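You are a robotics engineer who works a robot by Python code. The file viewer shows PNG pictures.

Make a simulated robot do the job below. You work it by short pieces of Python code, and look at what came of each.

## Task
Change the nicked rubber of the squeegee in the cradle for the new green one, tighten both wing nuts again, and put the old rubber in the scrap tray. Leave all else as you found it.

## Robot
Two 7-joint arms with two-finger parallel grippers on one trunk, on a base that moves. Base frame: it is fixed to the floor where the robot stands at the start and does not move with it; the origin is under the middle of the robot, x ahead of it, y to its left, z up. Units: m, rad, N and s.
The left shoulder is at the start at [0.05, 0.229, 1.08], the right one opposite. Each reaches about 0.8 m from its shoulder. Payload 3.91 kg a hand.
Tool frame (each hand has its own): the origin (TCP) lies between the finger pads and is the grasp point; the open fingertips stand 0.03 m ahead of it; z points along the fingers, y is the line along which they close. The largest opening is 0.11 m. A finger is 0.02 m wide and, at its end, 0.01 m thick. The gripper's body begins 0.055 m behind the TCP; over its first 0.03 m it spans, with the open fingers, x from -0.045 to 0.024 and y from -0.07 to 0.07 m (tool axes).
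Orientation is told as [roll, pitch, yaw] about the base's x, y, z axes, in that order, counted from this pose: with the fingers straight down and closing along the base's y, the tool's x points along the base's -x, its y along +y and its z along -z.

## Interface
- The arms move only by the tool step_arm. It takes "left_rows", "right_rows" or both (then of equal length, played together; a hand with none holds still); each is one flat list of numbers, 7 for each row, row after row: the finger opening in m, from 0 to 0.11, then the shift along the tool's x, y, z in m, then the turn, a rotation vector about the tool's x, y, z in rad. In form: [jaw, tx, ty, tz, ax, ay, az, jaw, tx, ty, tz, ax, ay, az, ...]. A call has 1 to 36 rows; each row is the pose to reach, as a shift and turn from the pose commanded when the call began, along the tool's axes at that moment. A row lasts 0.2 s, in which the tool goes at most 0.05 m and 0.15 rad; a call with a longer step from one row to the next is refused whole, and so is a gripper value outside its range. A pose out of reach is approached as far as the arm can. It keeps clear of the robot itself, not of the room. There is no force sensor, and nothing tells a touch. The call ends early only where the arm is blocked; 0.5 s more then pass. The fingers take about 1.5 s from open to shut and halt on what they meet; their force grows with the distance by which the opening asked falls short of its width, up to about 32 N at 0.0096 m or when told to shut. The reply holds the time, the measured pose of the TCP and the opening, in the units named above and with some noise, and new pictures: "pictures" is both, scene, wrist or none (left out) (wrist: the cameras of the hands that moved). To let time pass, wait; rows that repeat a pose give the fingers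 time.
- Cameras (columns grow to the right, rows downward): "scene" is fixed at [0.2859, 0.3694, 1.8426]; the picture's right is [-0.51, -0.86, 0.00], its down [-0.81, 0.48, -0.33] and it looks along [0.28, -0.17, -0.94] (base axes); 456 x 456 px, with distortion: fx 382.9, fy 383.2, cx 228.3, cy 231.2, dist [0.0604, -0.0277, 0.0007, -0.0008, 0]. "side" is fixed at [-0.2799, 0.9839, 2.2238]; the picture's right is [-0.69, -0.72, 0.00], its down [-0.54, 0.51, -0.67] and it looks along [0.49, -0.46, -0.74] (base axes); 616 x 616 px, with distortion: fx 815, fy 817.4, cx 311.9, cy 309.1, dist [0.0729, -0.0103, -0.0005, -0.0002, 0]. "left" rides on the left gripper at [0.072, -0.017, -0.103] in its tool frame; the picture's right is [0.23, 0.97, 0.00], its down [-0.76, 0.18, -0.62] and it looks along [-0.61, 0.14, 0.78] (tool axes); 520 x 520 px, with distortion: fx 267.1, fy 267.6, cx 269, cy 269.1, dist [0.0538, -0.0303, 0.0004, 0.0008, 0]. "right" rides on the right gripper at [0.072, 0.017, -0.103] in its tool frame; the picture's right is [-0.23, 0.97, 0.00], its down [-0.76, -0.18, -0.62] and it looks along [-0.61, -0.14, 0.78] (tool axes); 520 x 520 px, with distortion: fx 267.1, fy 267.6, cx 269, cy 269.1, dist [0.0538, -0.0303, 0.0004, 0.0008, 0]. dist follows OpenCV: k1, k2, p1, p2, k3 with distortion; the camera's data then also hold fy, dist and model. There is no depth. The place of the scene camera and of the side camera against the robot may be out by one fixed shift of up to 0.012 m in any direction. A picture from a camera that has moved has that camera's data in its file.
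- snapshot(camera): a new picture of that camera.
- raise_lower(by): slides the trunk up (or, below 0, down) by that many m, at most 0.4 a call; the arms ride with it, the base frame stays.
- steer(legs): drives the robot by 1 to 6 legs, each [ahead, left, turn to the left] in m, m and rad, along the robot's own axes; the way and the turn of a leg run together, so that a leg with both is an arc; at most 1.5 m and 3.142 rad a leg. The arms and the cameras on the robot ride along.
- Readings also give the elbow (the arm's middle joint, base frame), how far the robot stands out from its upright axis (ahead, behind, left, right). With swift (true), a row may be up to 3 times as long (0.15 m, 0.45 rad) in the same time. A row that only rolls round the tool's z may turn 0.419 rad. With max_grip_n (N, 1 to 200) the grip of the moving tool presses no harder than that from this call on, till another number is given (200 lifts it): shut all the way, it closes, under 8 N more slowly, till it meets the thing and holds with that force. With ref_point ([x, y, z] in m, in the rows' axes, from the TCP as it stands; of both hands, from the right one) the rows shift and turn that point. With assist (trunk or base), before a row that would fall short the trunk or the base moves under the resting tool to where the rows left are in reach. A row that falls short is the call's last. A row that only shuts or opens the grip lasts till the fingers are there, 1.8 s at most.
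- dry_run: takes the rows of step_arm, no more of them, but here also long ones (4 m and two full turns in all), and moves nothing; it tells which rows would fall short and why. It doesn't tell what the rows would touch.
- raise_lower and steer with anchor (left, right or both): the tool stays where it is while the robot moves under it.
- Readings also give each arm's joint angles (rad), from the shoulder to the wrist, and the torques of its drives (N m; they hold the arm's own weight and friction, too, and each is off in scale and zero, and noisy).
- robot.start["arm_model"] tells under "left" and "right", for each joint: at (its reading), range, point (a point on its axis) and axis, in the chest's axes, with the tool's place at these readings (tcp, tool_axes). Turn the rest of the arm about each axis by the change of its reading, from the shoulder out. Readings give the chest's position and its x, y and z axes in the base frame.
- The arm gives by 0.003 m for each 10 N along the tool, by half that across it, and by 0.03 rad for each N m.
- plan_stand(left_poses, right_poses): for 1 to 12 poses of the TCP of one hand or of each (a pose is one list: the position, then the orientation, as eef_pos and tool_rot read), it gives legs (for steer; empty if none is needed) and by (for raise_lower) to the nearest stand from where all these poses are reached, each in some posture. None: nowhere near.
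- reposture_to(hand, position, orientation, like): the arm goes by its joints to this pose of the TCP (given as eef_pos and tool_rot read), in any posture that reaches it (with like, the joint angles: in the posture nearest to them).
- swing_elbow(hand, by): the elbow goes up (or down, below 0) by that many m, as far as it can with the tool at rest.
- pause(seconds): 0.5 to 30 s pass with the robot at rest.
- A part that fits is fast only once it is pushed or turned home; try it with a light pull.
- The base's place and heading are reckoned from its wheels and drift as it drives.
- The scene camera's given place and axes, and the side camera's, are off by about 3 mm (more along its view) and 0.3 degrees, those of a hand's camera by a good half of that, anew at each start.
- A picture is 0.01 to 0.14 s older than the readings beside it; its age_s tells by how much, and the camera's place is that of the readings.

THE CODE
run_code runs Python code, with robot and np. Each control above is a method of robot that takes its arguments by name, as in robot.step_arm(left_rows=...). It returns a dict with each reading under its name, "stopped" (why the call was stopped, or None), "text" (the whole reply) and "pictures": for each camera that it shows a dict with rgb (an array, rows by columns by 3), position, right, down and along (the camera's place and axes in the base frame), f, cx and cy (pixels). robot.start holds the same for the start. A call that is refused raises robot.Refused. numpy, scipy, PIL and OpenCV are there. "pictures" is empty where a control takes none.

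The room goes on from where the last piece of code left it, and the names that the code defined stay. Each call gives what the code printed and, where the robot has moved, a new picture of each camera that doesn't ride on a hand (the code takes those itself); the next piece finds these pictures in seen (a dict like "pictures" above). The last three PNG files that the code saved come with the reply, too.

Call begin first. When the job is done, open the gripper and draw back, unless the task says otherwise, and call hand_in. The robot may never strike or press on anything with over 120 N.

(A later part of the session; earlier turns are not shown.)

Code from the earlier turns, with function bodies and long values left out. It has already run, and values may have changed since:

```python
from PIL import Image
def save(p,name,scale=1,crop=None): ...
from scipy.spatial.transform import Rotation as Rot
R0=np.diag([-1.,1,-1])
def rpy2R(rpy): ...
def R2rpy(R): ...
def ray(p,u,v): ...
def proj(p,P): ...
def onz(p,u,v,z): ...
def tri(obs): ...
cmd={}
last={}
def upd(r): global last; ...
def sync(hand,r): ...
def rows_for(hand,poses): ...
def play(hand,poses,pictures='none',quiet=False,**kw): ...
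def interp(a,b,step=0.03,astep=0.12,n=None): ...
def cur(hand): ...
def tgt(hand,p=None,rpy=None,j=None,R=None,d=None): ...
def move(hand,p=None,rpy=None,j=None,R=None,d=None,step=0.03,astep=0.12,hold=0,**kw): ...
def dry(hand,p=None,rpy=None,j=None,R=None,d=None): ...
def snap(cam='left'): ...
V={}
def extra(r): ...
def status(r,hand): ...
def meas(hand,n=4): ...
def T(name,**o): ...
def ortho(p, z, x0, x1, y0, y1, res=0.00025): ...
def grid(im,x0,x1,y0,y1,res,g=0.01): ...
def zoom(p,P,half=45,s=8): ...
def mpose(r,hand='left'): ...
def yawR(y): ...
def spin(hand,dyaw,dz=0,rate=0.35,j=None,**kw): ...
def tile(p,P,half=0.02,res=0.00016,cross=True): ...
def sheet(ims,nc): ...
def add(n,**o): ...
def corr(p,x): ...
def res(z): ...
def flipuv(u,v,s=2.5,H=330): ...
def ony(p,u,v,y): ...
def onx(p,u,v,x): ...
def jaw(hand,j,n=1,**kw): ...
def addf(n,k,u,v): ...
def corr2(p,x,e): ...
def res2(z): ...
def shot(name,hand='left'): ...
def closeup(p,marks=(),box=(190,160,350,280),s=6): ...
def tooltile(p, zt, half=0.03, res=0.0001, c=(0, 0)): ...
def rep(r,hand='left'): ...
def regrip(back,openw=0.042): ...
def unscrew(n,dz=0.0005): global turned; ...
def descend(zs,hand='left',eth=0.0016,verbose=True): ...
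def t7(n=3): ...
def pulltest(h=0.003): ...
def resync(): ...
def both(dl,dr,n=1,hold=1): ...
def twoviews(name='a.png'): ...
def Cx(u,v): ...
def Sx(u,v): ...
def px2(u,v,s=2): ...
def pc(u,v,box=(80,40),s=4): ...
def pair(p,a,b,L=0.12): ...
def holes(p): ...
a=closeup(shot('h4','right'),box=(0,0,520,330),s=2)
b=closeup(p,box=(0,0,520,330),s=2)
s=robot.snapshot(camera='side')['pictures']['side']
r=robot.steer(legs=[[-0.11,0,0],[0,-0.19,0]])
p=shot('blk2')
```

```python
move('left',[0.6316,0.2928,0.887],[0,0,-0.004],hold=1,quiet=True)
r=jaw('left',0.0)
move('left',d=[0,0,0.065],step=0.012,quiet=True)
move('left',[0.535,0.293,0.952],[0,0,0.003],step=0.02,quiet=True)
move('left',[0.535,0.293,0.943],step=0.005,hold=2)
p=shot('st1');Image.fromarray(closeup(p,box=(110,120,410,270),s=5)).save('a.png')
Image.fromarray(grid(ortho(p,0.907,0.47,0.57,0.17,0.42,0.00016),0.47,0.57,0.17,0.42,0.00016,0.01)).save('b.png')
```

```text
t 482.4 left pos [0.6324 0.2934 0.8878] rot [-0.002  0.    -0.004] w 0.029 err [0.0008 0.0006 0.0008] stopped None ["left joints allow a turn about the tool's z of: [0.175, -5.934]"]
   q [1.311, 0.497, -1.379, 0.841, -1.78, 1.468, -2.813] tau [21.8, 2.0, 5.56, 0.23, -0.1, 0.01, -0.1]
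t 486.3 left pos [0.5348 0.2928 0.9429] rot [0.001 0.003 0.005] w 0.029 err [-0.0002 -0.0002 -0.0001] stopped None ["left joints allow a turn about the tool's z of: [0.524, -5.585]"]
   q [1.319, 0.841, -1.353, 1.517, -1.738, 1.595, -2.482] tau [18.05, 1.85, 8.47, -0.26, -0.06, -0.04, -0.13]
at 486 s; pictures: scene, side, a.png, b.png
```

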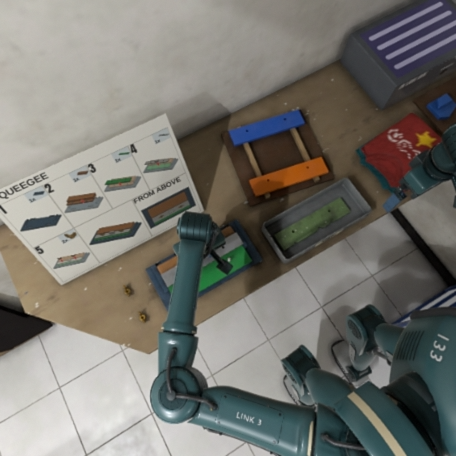

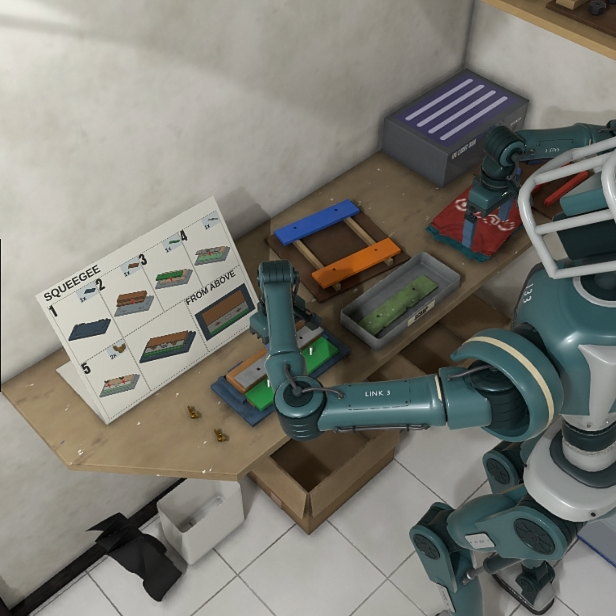

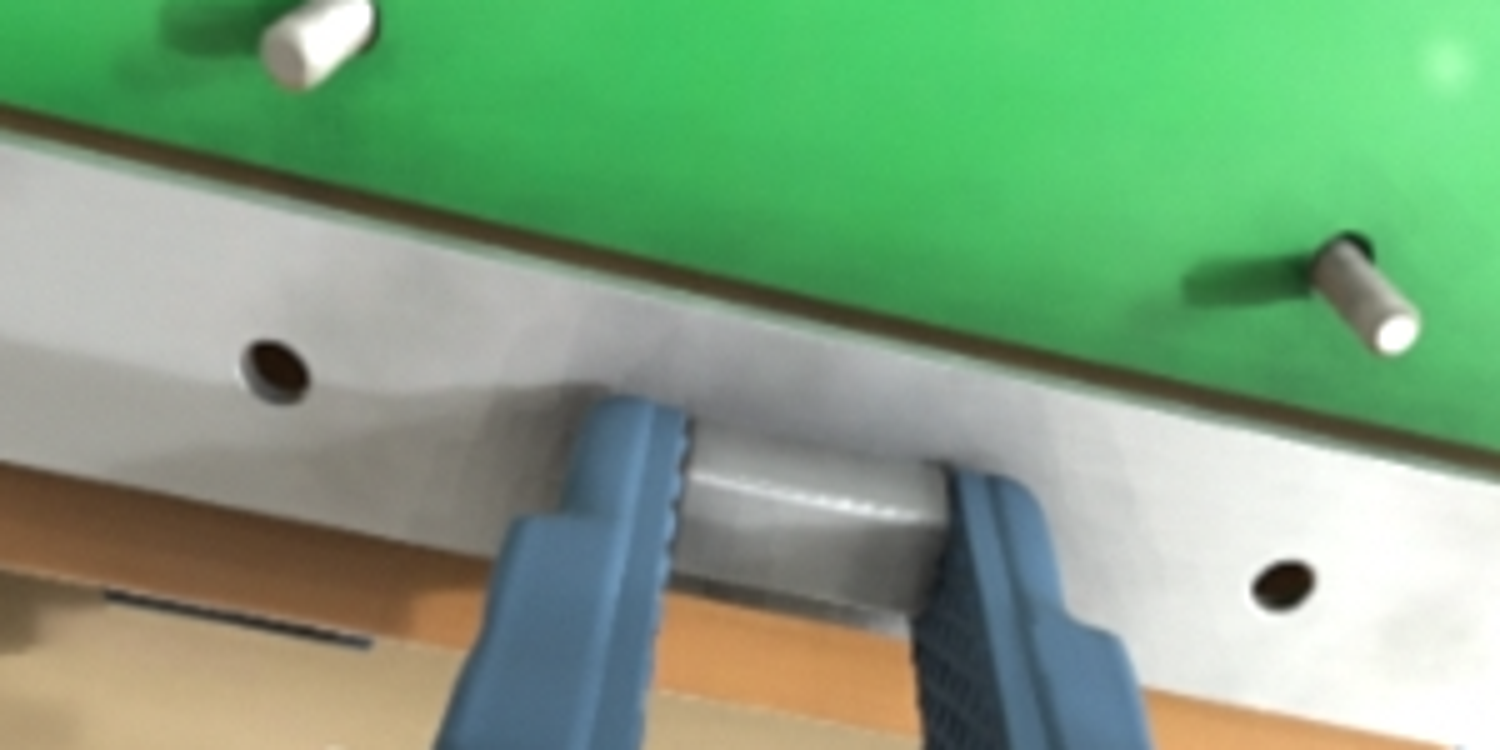

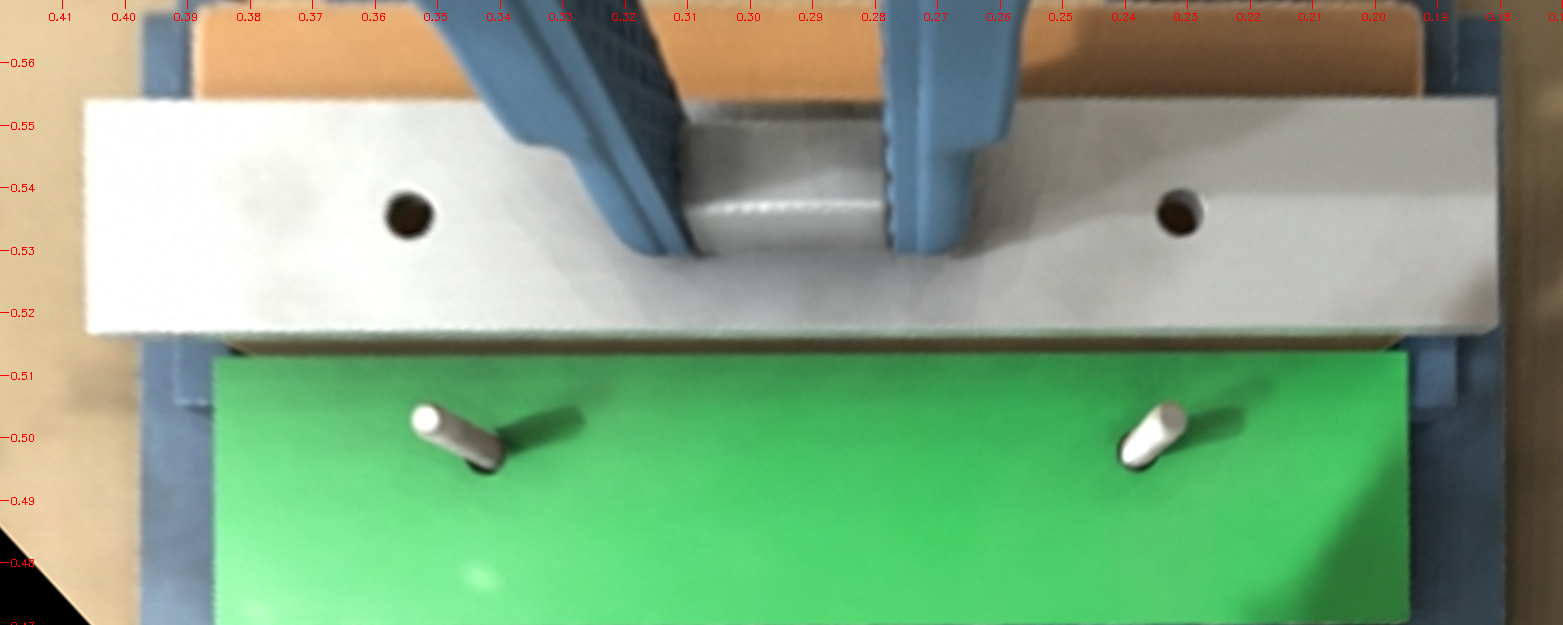

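```python
p=V['st1'];B=(110,120)
H=pair(p,pc(1284,585,B,5),pc(275,372,B,5));S_=pair(p,pc(1396,332,B,5),pc(286,62,B,5));print(H,S_)
d=(S_[0]+S_[1]-H[0]-H[1])/2;P=p['tp']+d;print(d,P)
SL=S_[0][:2].copy();SR=S_[1][:2].copy()
move('left',[P[0],P[1],0.947],step=0.008,quiet=True)
r=move('left',[P[0],P[1],0.9435],step=0.004,hold=2)
def holes2(p): return np.hstack([closeup(p,box=(145,174,185,214),s=7),closeup(p,box=(347,217,387,257),s=7)])
ims=[holes2(shot('x'))];hit=False
for z in np.arange(0.942,0.934,-0.0015):
    r=move('left',[P[0],P[1],z],hold=1,quiet=True);rep(r)
    ims.append(holes2(shot('x')))
    if r['left_eef_pos'][2]-z>0.002 or r['left_joint torques'][0]<15.2: hit=True;break
print(hit)
Image.fromarray(sheet(ims,2)).save('a.png')
```

```text
(array([0.5334, 0.3524, 0.911 ]), array([0.5339, 0.2324, 0.911 ])) (array([0.5031, 0.3524, 0.906 ]), array([0.5037, 0.2323, 0.906 ]))
[-0.0303 -0.0001 -0.005 ] [0.5045 0.2927 0.9379]
t 488.2 left pos [0.5062 0.2941 0.9452] rot [0.001 0.003 0.007] w 0.029 err [0.0017 0.0014 0.0017] stopped None ["left joints allow a turn about the tool's z of: [0.524, -5.411]"]
   q [1.299, 0.92, -1.347, 1.665, -1.731, 1.595, -2.412] tau [16.96, 2.01, 8.61, 0.16, -0.04, 0.0, -0.09]
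t 488.8 p [0.5052 0.2947 0.9424] e(mm) [0.7 2.  0.4] yaw 0.005 erot [0.001 0.003 0.002] w 0.029 q7 -2.414 tau [16.45, 2.16, 8.35, 0.07, -0.09, -0.06, -0.11]
t 489.3 p [0.5055 0.2921 0.9413] e(mm) [ 1.  -0.6  0.8] yaw 0.005 erot [0.001 0.003 0.002] w 0.029 q7 -2.416 tau [16.53, 2.38, 8.54, -0.11, -0.11, -0.12, -0.08]
t 489.8 p [0.5058 0.2917 0.9389] e(mm) [ 1.3 -1.  -0.1] yaw 0.005 erot [0.001 0.003 0.002] w 0.029 q7 -2.414 tau [16.82, 2.86, 8.38, 0.01, -0.13, -0.14, -0.05]
t 490.3 p [0.506  0.2929 0.9365] e(mm) [ 1.5  0.2 -1. ] yaw 0.005 erot [0.001 0.003 0.002] w 0.029 q7 -2.414 tau [16.71, 2.31, 8.6, -0.47, -0.08, -0.12, -0.06]
t 490.8 p [0.5058 0.2933 0.9347] e(mm) [ 1.3  0.6 -1.3] yaw 0.005 erot [0.001 0.003 0.002] w 0.029 q7 -2.416 tau [16.52, 2.21, 8.34, 0.08, -0.13, -0.12, -0.09]
t 491.5 p [0.506  0.2932 0.9346] e(mm) [1.5 0.5 0.1] yaw 0.007 erot [0.003 0.003 0.004] w 0.029 q7 -2.412 tau [16.51, 2.44, 8.55, -0.01, -0.01, -0.2, -0.13]
False
at 492 s; pictures: scene, side, a.png
```

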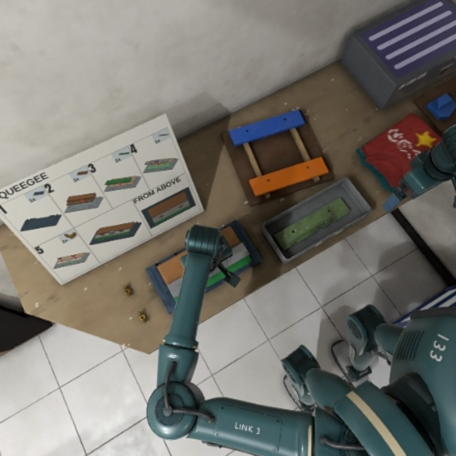

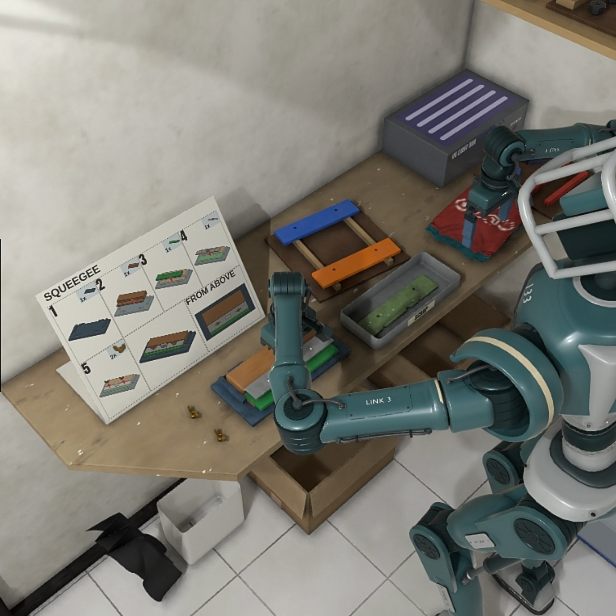

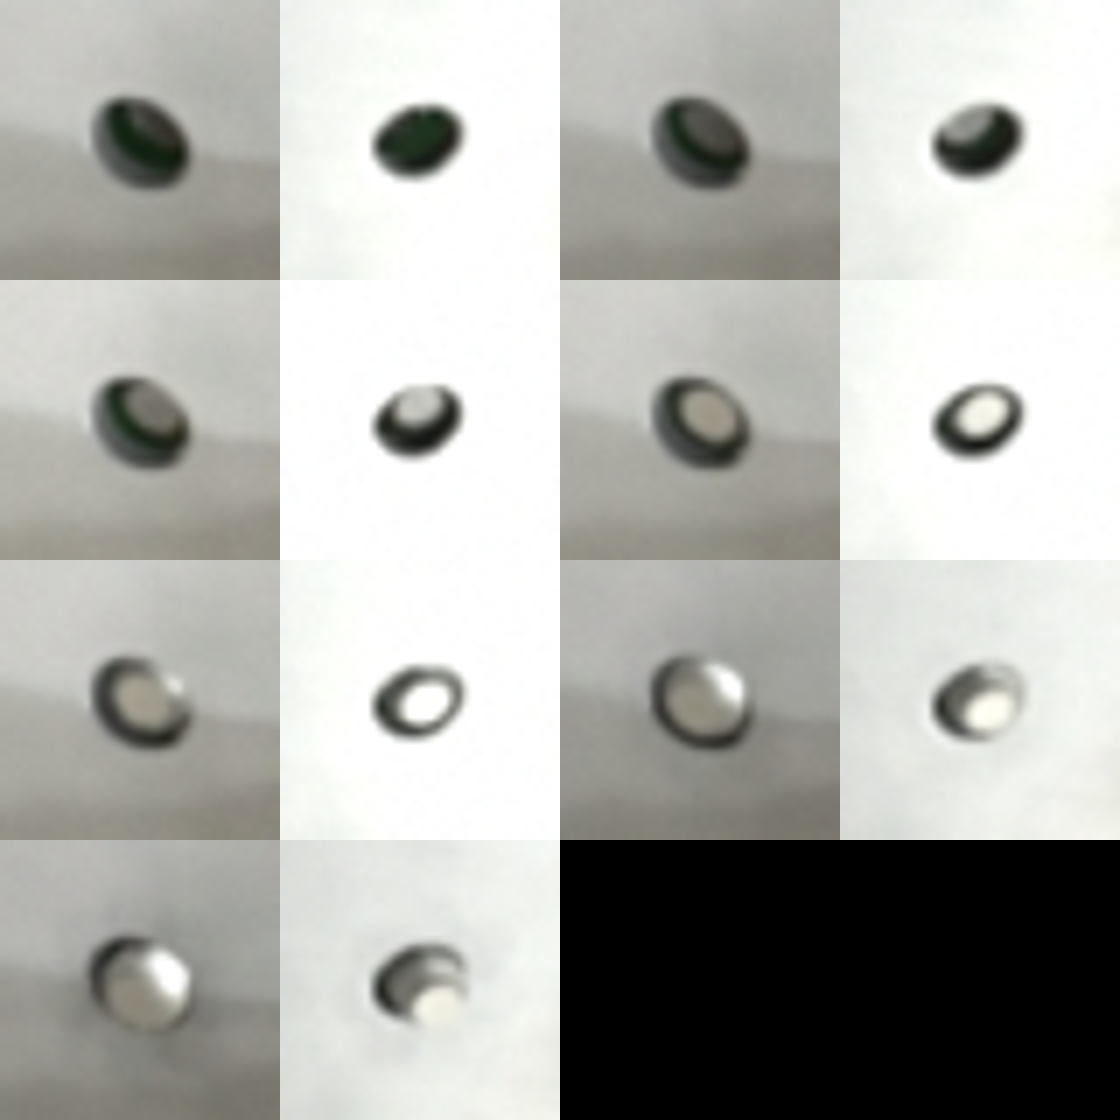

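```python
cmd['left']['p']=cmd['left']['p']+np.array([0.001,0,0])
move('left',[0.505,0.2931,0.926],step=0.002,hold=1,quiet=True);rep(last)
descend(np.arange(0.9245,0.916,-0.001),eth=0.002)
move('left',[0.505,0.2931,last['left_eef_pos'][2]-0.0005],hold=1,quiet=True)
for j in (0.025,0.029,0.033,0.045): jaw('left',j,quiet=True)
p=shot('st2')
move('left',d=[0,0,0.045],step=0.012,quiet=True)
Image.fromarray(np.vstack([closeup(q,box=(40,90,480,300),s=3) for q in (V['blk'],p)])).save('a.png')
B=(0,0)
Image.fromarray(np.vstack([grid(ortho(q,0.8885,0.46,0.54,0.17,0.42,0.00016),0.46,0.54,0.17,0.42,0.00016,0.01) for q in (V['blk'],p)])).save('b.png')
```

```text
t 493.0 p [0.5041 0.2935 0.9261] e(mm) [-0.9  0.4  0.1] yaw 0.005 erot [0.001 0.003 0.002] w 0.029 q7 -2.416 tau [16.73, 2.22, 8.3, -0.4, -0.09, -0.09, 0.0]
  z 0.9245 [0.5042, 0.2934, 0.9256] e 1.1 16.43 8.34
  z 0.9235 [0.5044, 0.2935, 0.9229] e -0.6 16.52 8.46
  z 0.9225 [0.5045, 0.2934, 0.9224] e -0.1 16.15 8.66
  z 0.9215 [0.505, 0.2932, 0.9215] e 0.0 16.0 8.52
  z 0.9205 [0.505, 0.2933, 0.9213] e 0.8 15.8 7.02
  z 0.9195 [0.5049, 0.2933, 0.9212] e 1.7 14.33 6.67
  z 0.9185 [0.505, 0.2933, 0.9212] e 2.7 14.23 6.52
at 501 s; pictures: scene, side, a.png, b.png
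```

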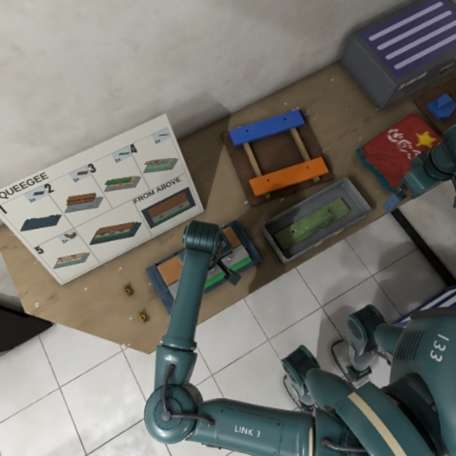

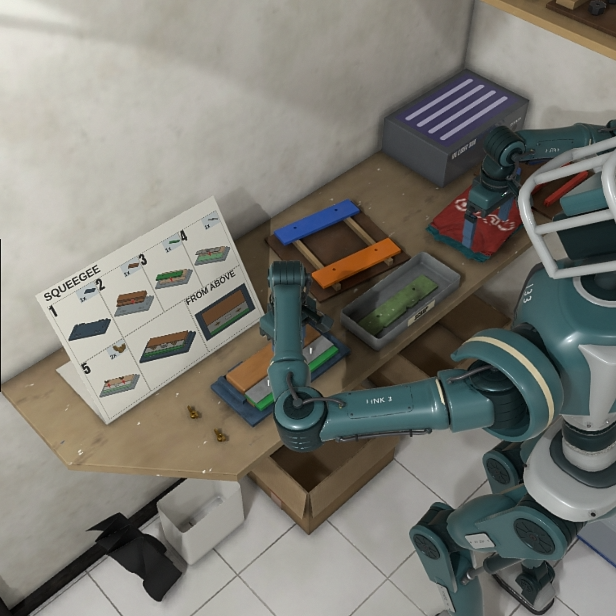

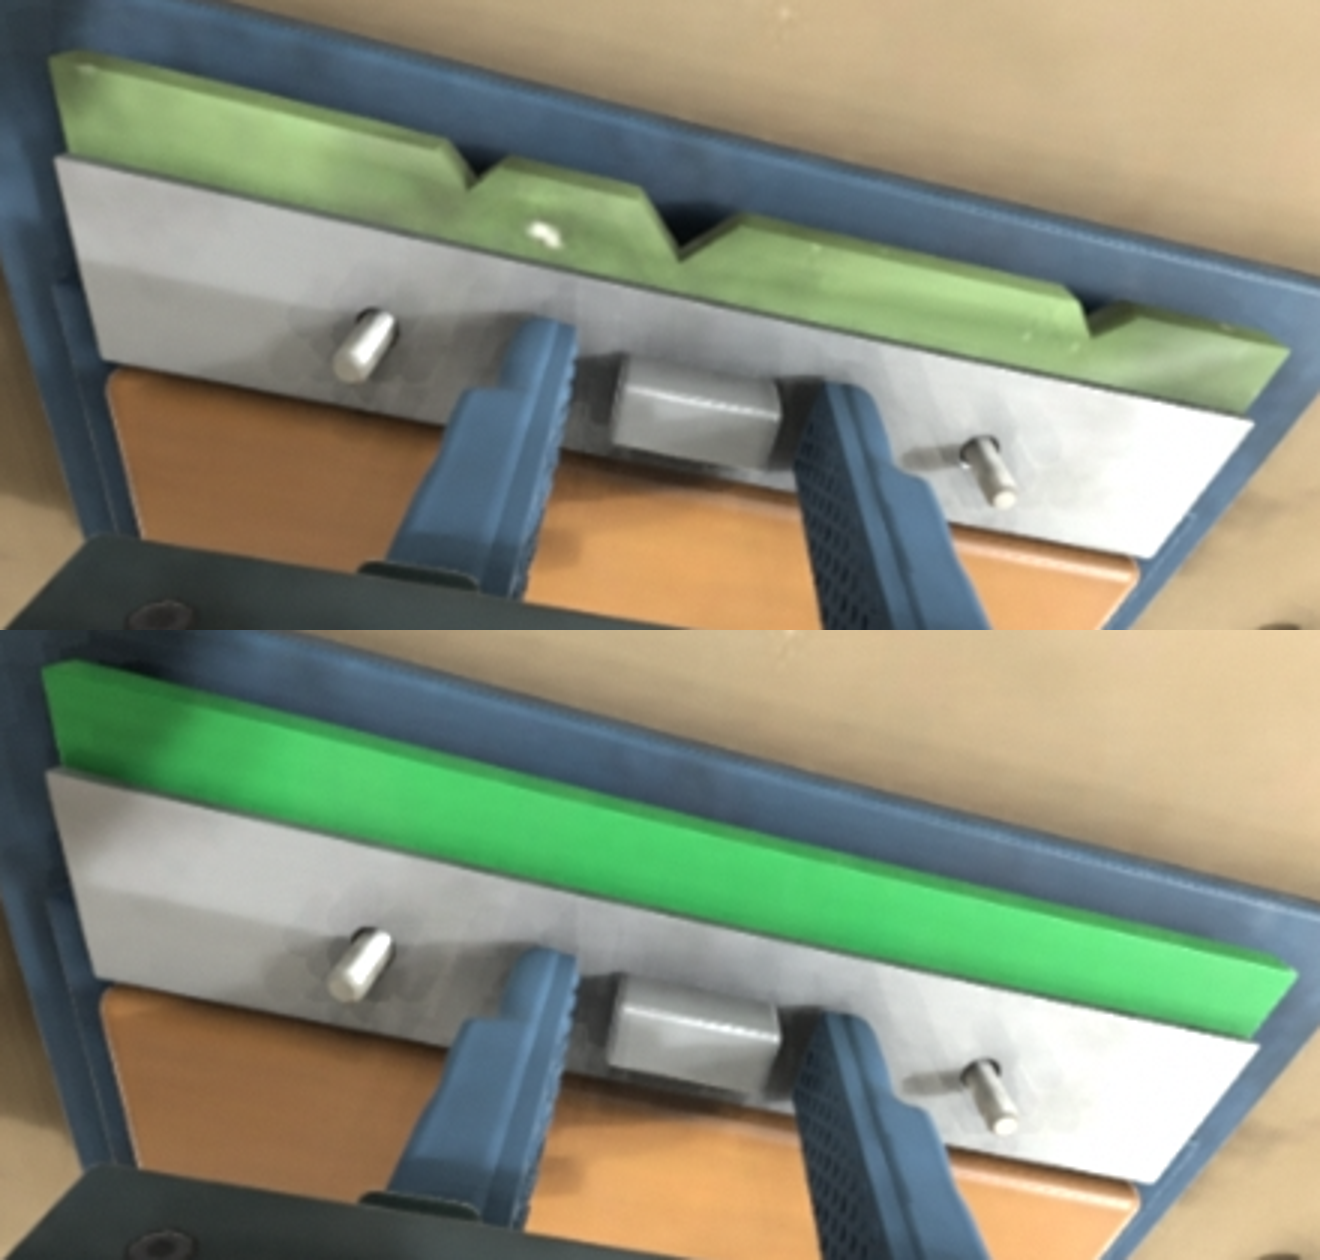

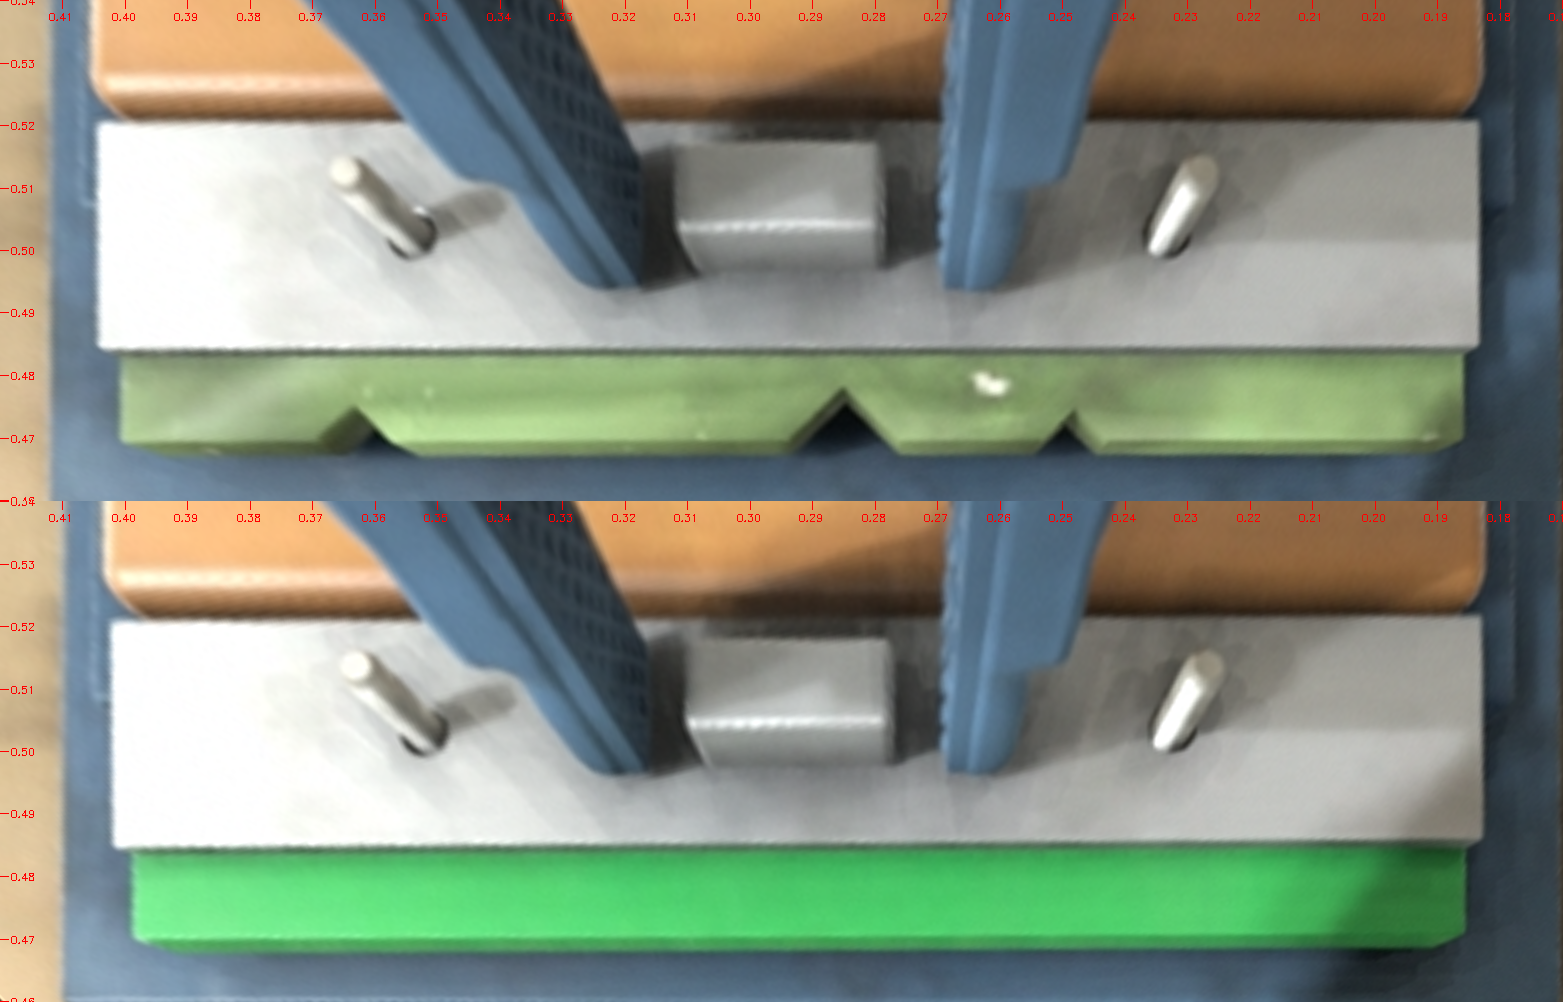

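```python
spin('left',np.pi/2,quiet=True)
move('left',[0.491,0.494,0.95],[0,0,np.pi/2],quiet=True)
move('left',[0.491,0.494,0.8875],step=0.01,hold=2)
p=shot('nR0')
Image.fromarray(np.hstack([tooltile(p,0.0168),tooltile(V['nutR_park'],0.0168)])).save('a.png')
```

```text
t 506.2 left pos [0.4909 0.4947 0.8878] rot [ 0.001 -0.003  1.57 ] w 0.0448 err [-0.0001  0.0007  0.0003] stopped None ["left joints allow a turn about the tool's z of: [1.571, -4.363]"]
   q [1.112, 1.178, -1.267, 1.354, -1.716, 1.415, -1.412] tau [13.89, 5.73, 7.96, -0.27, -0.03, -0.01, -0.06]
at 506 s; pictures: scene, side, a.png
```

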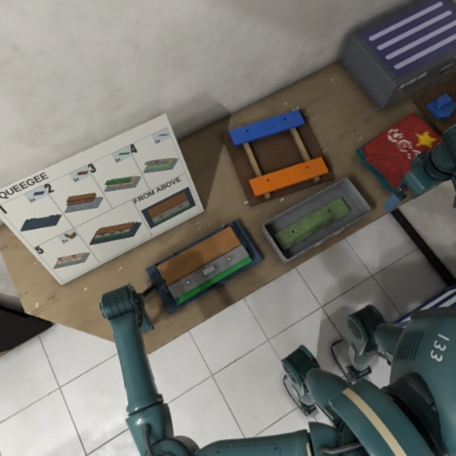

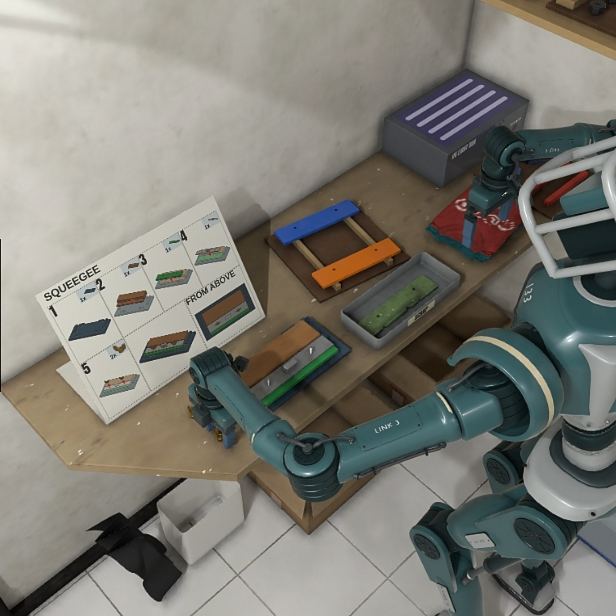

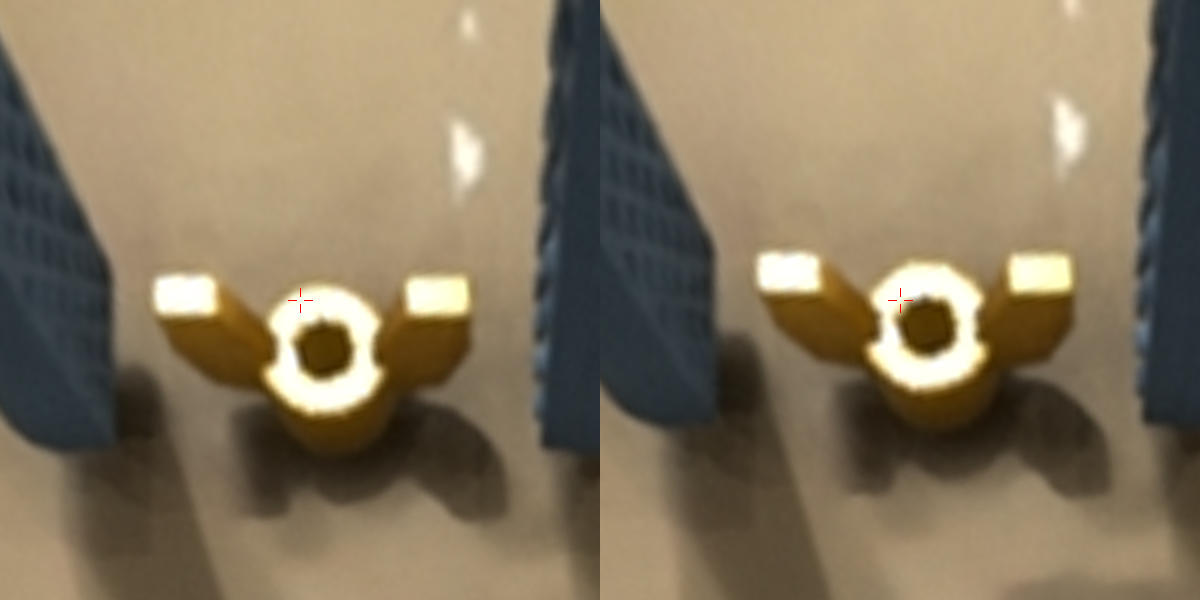

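```python
ks=['n0','n1','refR','blk','blk2','st1','st2','nR0','o1','L1','L2','nutL_park','strip_g0']
pos=np.array([V[k]['tR'].T@(V[k]['position']-V[k]['tp']) for k in ks]);print(pos.round(4))
Rm=Rot.from_matrix([V[k]['tR'].T@np.array([V[k]['right'],V[k]['down'],V[k]['along']]).T for k in ks]).mean().as_matrix()
TC=np.median(pos,0);print(TC,Rm.T)
def tcam(p):
    q=dict(p);q['position']=R0@TC;q['right'],q['down'],q['along']=(R0@Rm).T;return q   # frame: tool with yaw 0, origin TCP, z up
def tooltile(p,zt,half=0.03,res=0.0001,c=(0,0)): return tile(tcam(p),[c[0],c[1],-zt],half,res)
r=jaw('left',0.0)
g=shot('nR1')
move('left',d=[0,0,0.075],step=0.012,quiet=True)
move('left',[*SR,0.965],quiet=True);spin('left',np.pi/2,quiet=True)
move('left',[SR[0]-0.014,SR[1]+0.001,0.9465],[0,0,np.pi],step=0.007,hold=2)
p=shot('nR2')
Image.fromarray(np.hstack([tooltile(g,0.0168),tooltile(p,0.0168)])).save('a.png')
Image.fromarray(closeup(p,box=(220,140,320,260),s=8)).save('b.png')
```

```text
[[ 0.0728 -0.0186 -0.1087]
 [ 0.0714 -0.0194 -0.11  ]
 [ 0.0718 -0.0196 -0.1081]
 [ 0.0723 -0.0196 -0.1096]
 [ 0.072  -0.0187 -0.1076]
 [ 0.072  -0.0188 -0.1095]
 [ 0.0734 -0.0194 -0.1076]
 [ 0.0729 -0.0189 -0.1093]
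 [ 0.0725 -0.019  -0.1086]
 [ 0.0715 -0.0195 -0.1089]
 [ 0.0727 -0.018  -0.1094]
 [ 0.0721 -0.0176 -0.1095]
 [ 0.0718 -0.0205 -0.1071]]
[ 0.0721 -0.019  -0.1089] [[ 0.2267  0.974  -0.0021]
 [-0.763   0.1762 -0.6219]
 [-0.6054  0.1426  0.7831]]
t 507.0 left pos [0.4909 0.4947 0.8878] rot [ 0.001 -0.003  1.57 ] w 0.0307 err [-0.0001  0.0007  0.0003] stopped None ["left joints allow a turn about the tool's z of: [1.571, -4.363]"]
   q [1.112, 1.178, -1.267, 1.354, -1.716, 1.415, -1.412] tau [13.99, 5.12, 7.89, -0.21, -0.04, -0.03, -0.07]
t 514.1 left pos [0.489  0.2331 0.9453] rot [-0.001  0.     3.141] w 0.0307 err [-0.0007 -0.0002 -0.0012] stopped None ["left joints allow a turn about the tool's z of: [3.84, -2.094]"]
   q [1.21, 0.808, -1.229, 1.758, -1.801, 1.689, 0.892] tau [16.58, 2.63, 7.98, 0.2, -0.07, -0.01, -0.07]
at 514 s; pictures: scene, side, a.png, b.png
```

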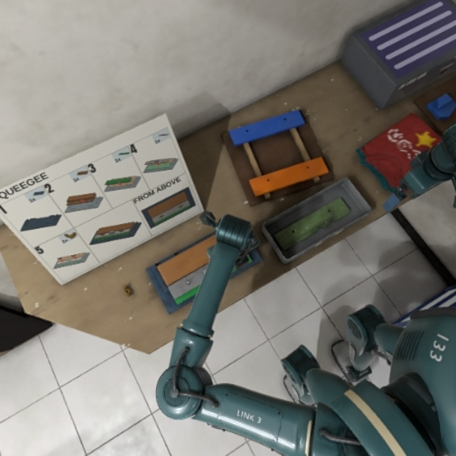

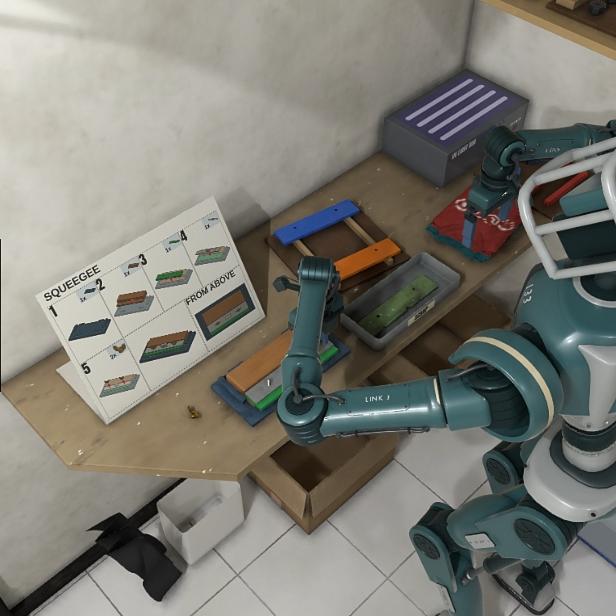

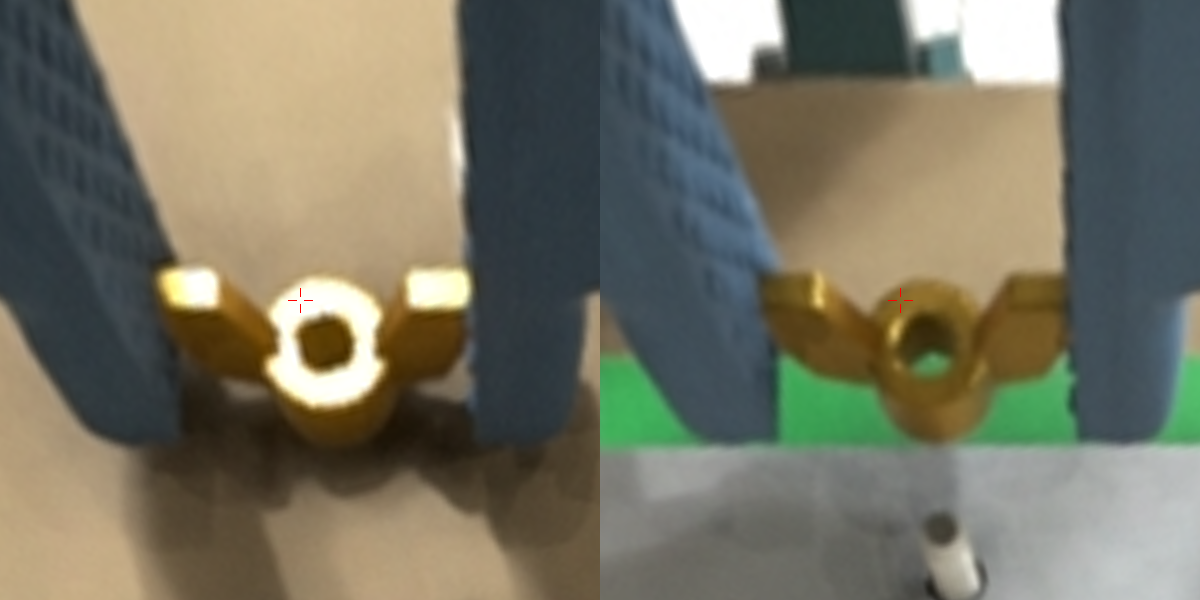

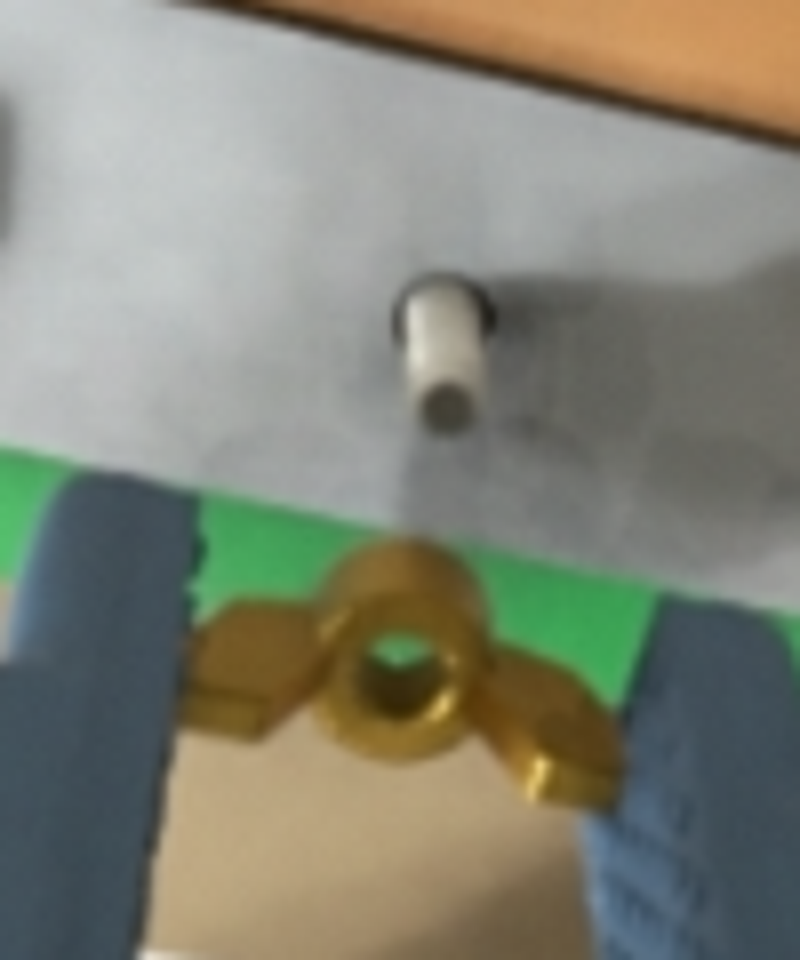

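```python
q=tcam(p);B=(220,140)
st=onz(q,*pc(447,408,B,8),-0.0413);sb=onz(q,*pc(444,316,B,8),-0.0413-0.0175);nut=np.array([0.0012,-0.0013,0])
print(st,sb)
d=st-nut;d[2]=0
dw=cmd['left']['R']@R0@d;print(dw)
P=cmd['left']['p']+dw;print(P)
move('left',[P[0],P[1],0.9465],step=0.005,hold=1,quiet=True)
def nutview(): return closeup(shot('x'),box=(235,175,305,250),s=5)
ims=[nutview()];hit=False
for z in np.arange(0.9445,0.935,-0.0015):
    r=move('left',[P[0],P[1],z],hold=1,quiet=True);rep(r)
    ims.append(nutview())
    if r['left_eef_pos'][2]-z>0.0025 or r['left_joint torques'][0]<15.3: hit=True;break
print(hit)
Image.fromarray(sheet(ims,4)).save('a.png')
```

```text
[-0.0134 -0.0012 -0.0413] [-0.0137 -0.0011 -0.0588]
[ 0.0146 -0.0001  0.    ]
[0.5043 0.2332 0.9465]
t 515.5 p [0.5032 0.2342 0.946 ] e(mm) [-1.1  1.   1.5] yaw 3.141 erot [ 0.001 -0.    -0.001] w 0.0307 q7 0.857 tau [16.62, 1.78, 7.88, 0.42, -0.14, -0.11, -0.2]
t 516.1 p [0.5039 0.2332 0.9434] e(mm) [-0.4 -0.   0.4] yaw 3.141 erot [ 0.001 -0.    -0.001] w 0.0307 q7 0.857 tau [16.68, 1.93, 8.06, 0.61, -0.15, -0.12, -0.07]
t 516.6 p [0.5033 0.2338 0.9417] e(mm) [-1.   0.6  0.2] yaw 3.141 erot [ 0.001 -0.    -0.001] w 0.0307 q7 0.855 tau [17.03, 2.21, 8.02, 0.41, -0.1, -0.04, -0.08]
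t 517.1 p [0.5031 0.2336 0.9404] e(mm) [-1.2  0.4  0.4] yaw 3.141 erot [ 0.001 -0.    -0.001] w 0.0307 q7 0.855 tau [16.09, 1.94, 7.59, 0.06, -0.01, -0.07, -0.13]
t 517.6 p [0.5026 0.2337 0.9385] e(mm) [-1.7  0.5 -0. ] yaw 3.141 erot [ 0.001 -0.    -0.001] w 0.0307 q7 0.853 tau [16.71, 1.97, 7.89, 0.27, -0.13, -0.16, -0.07]
t 518.2 p [0.5038 0.2324 0.9357] e(mm) [-0.5 -0.8 -1.3] yaw 3.141 erot [ 0.001 -0.    -0.001] w 0.0307 q7 0.852 tau [16.7, 2.86, 8.42, 0.75, -0.11, -0.09, -0.04]
t 518.7 p [0.504  0.2338 0.9361] e(mm) [-0.3  0.6  0.6] yaw 3.141 erot [ 0.001 -0.    -0.001] w 0.0307 q7 0.852 tau [17.07, 1.81, 8.03, 0.37, -0.11, -0.02, -0.06]
False
at 519 s; pictures: scene, side, a.png
```

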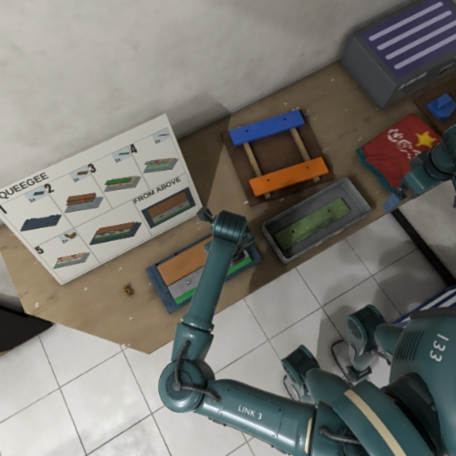

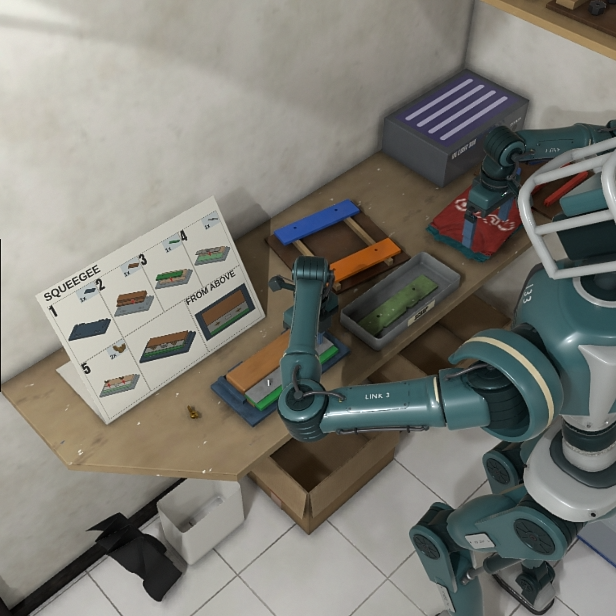

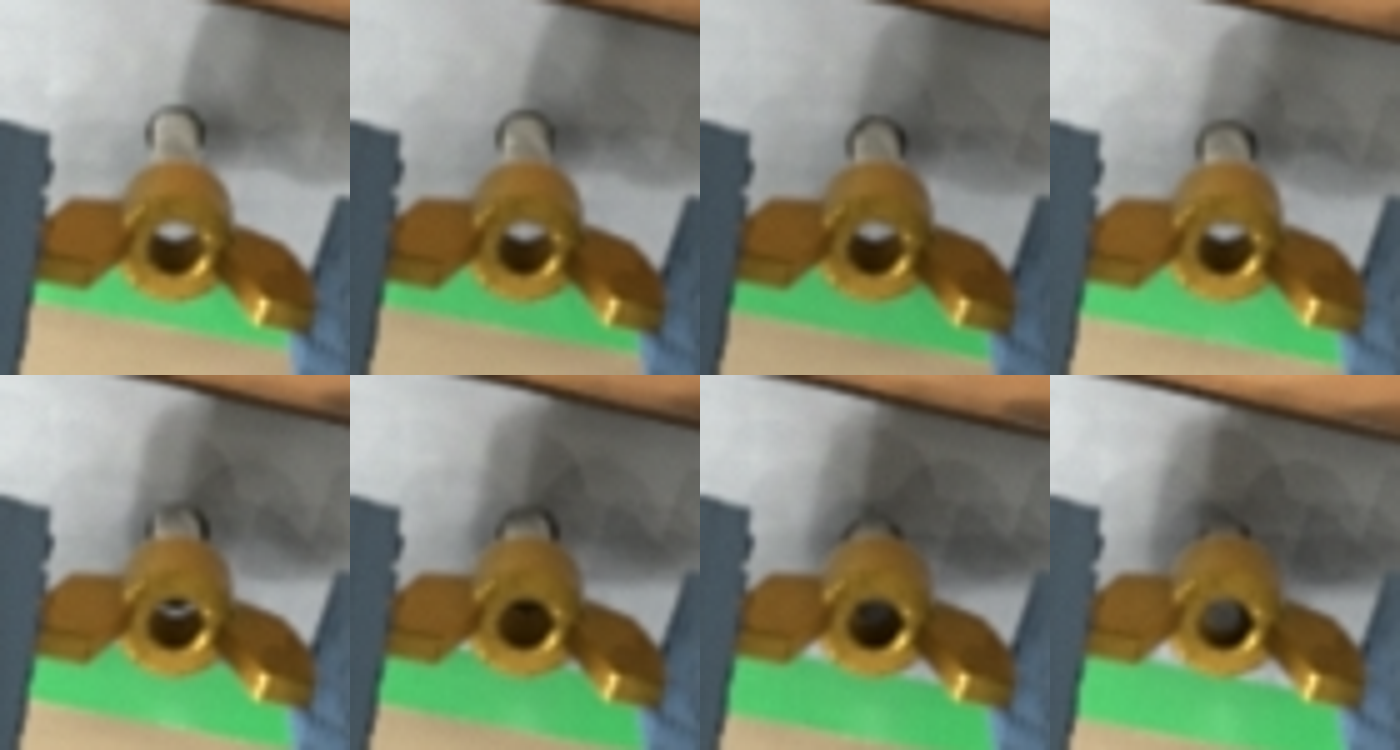

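```python
ims=[];hit=False
for z in np.arange(0.9345,0.922,-0.001):
    r=move('left',[P[0],P[1],z],hold=1,quiet=True);rep(r)
    ims.append(nutview())
    if r['left_eef_pos'][2]-z>0.0025 or r['left_joint torques'][0]<15.2: hit=True;break
print(hit)
Image.fromarray(sheet(ims,4)).save('a.png')
```

```text
t 519.2 p [0.5048 0.2334 0.9348] e(mm) [0.5 0.2 0.3] yaw 3.141 erot [ 0.001 -0.    -0.001] w 0.0307 q7 0.852 tau [16.9, 1.92, 8.01, 0.17, -0.08, -0.06, -0.11]
t 519.7 p [0.5043 0.2332 0.9342] e(mm) [ 0.  -0.   0.7] yaw 3.141 erot [ 0.001 -0.    -0.001] w 0.0307 q7 0.852 tau [16.87, 2.06, 7.81, 0.41, -0.11, -0.04, -0.1]
t 520.2 p [0.5034 0.2338 0.9315] e(mm) [-0.9  0.6 -1. ] yaw 3.141 erot [ 0.001 -0.    -0.001] w 0.0307 q7 0.852 tau [16.84, 2.16, 7.69, 0.3, -0.16, -0.13, -0.11]
t 520.7 p [0.5032 0.2332 0.9321] e(mm) [-1.1 -0.   0.6] yaw 3.141 erot [ 0.001 -0.    -0.001] w 0.0307 q7 0.85 tau [16.89, 2.4, 7.94, 0.35, -0.12, -0.11, -0.07]
t 521.2 p [0.5036 0.2327 0.9304] e(mm) [-0.7 -0.5 -0.1] yaw 3.141 erot [ 0.001 -0.    -0.001] w 0.0307 q7 0.85 tau [16.81, 2.19, 8.1, 0.35, -0.1, -0.13, -0.12]
t 521.7 p [0.5037 0.2338 0.9293] e(mm) [-0.6  0.6 -0.2] yaw 3.141 erot [ 0.001  0.002 -0.001] w 0.0307 q7 0.85 tau [18.59, 2.36, 9.02, 0.13, -0.18, -0.14, -0.03]
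t 522.2 p [0.5037 0.2337 0.9293] e(mm) [-0.6  0.5  0.8] yaw 3.141 erot [ 0.001 -0.    -0.001] w 0.0307 q7 0.85 tau [17.52, 2.52, 8.55, 0.2, -0.06, -0.16, -0.03]
t 522.7 p [0.5037 0.2337 0.9293] e(mm) [-0.6  0.5  1.8] yaw 3.141 erot [ 0.001 -0.    -0.001] w 0.0307 q7 0.85 tau [16.28, 2.07, 7.29, 0.35, -0.17, -0.06, -0.04]
t 523.2 p [0.5036 0.2337 0.9293] e(mm) [-0.7  0.5  2.8] yaw 3.141 erot [ 0.001 -0.    -0.001] w 0.0307 q7 0.848 tau [13.23, 1.56, 5.63, -0.53, -0.24, -0.42, -0.08]
True
at 523 s; pictures: scene, side, a.png
```

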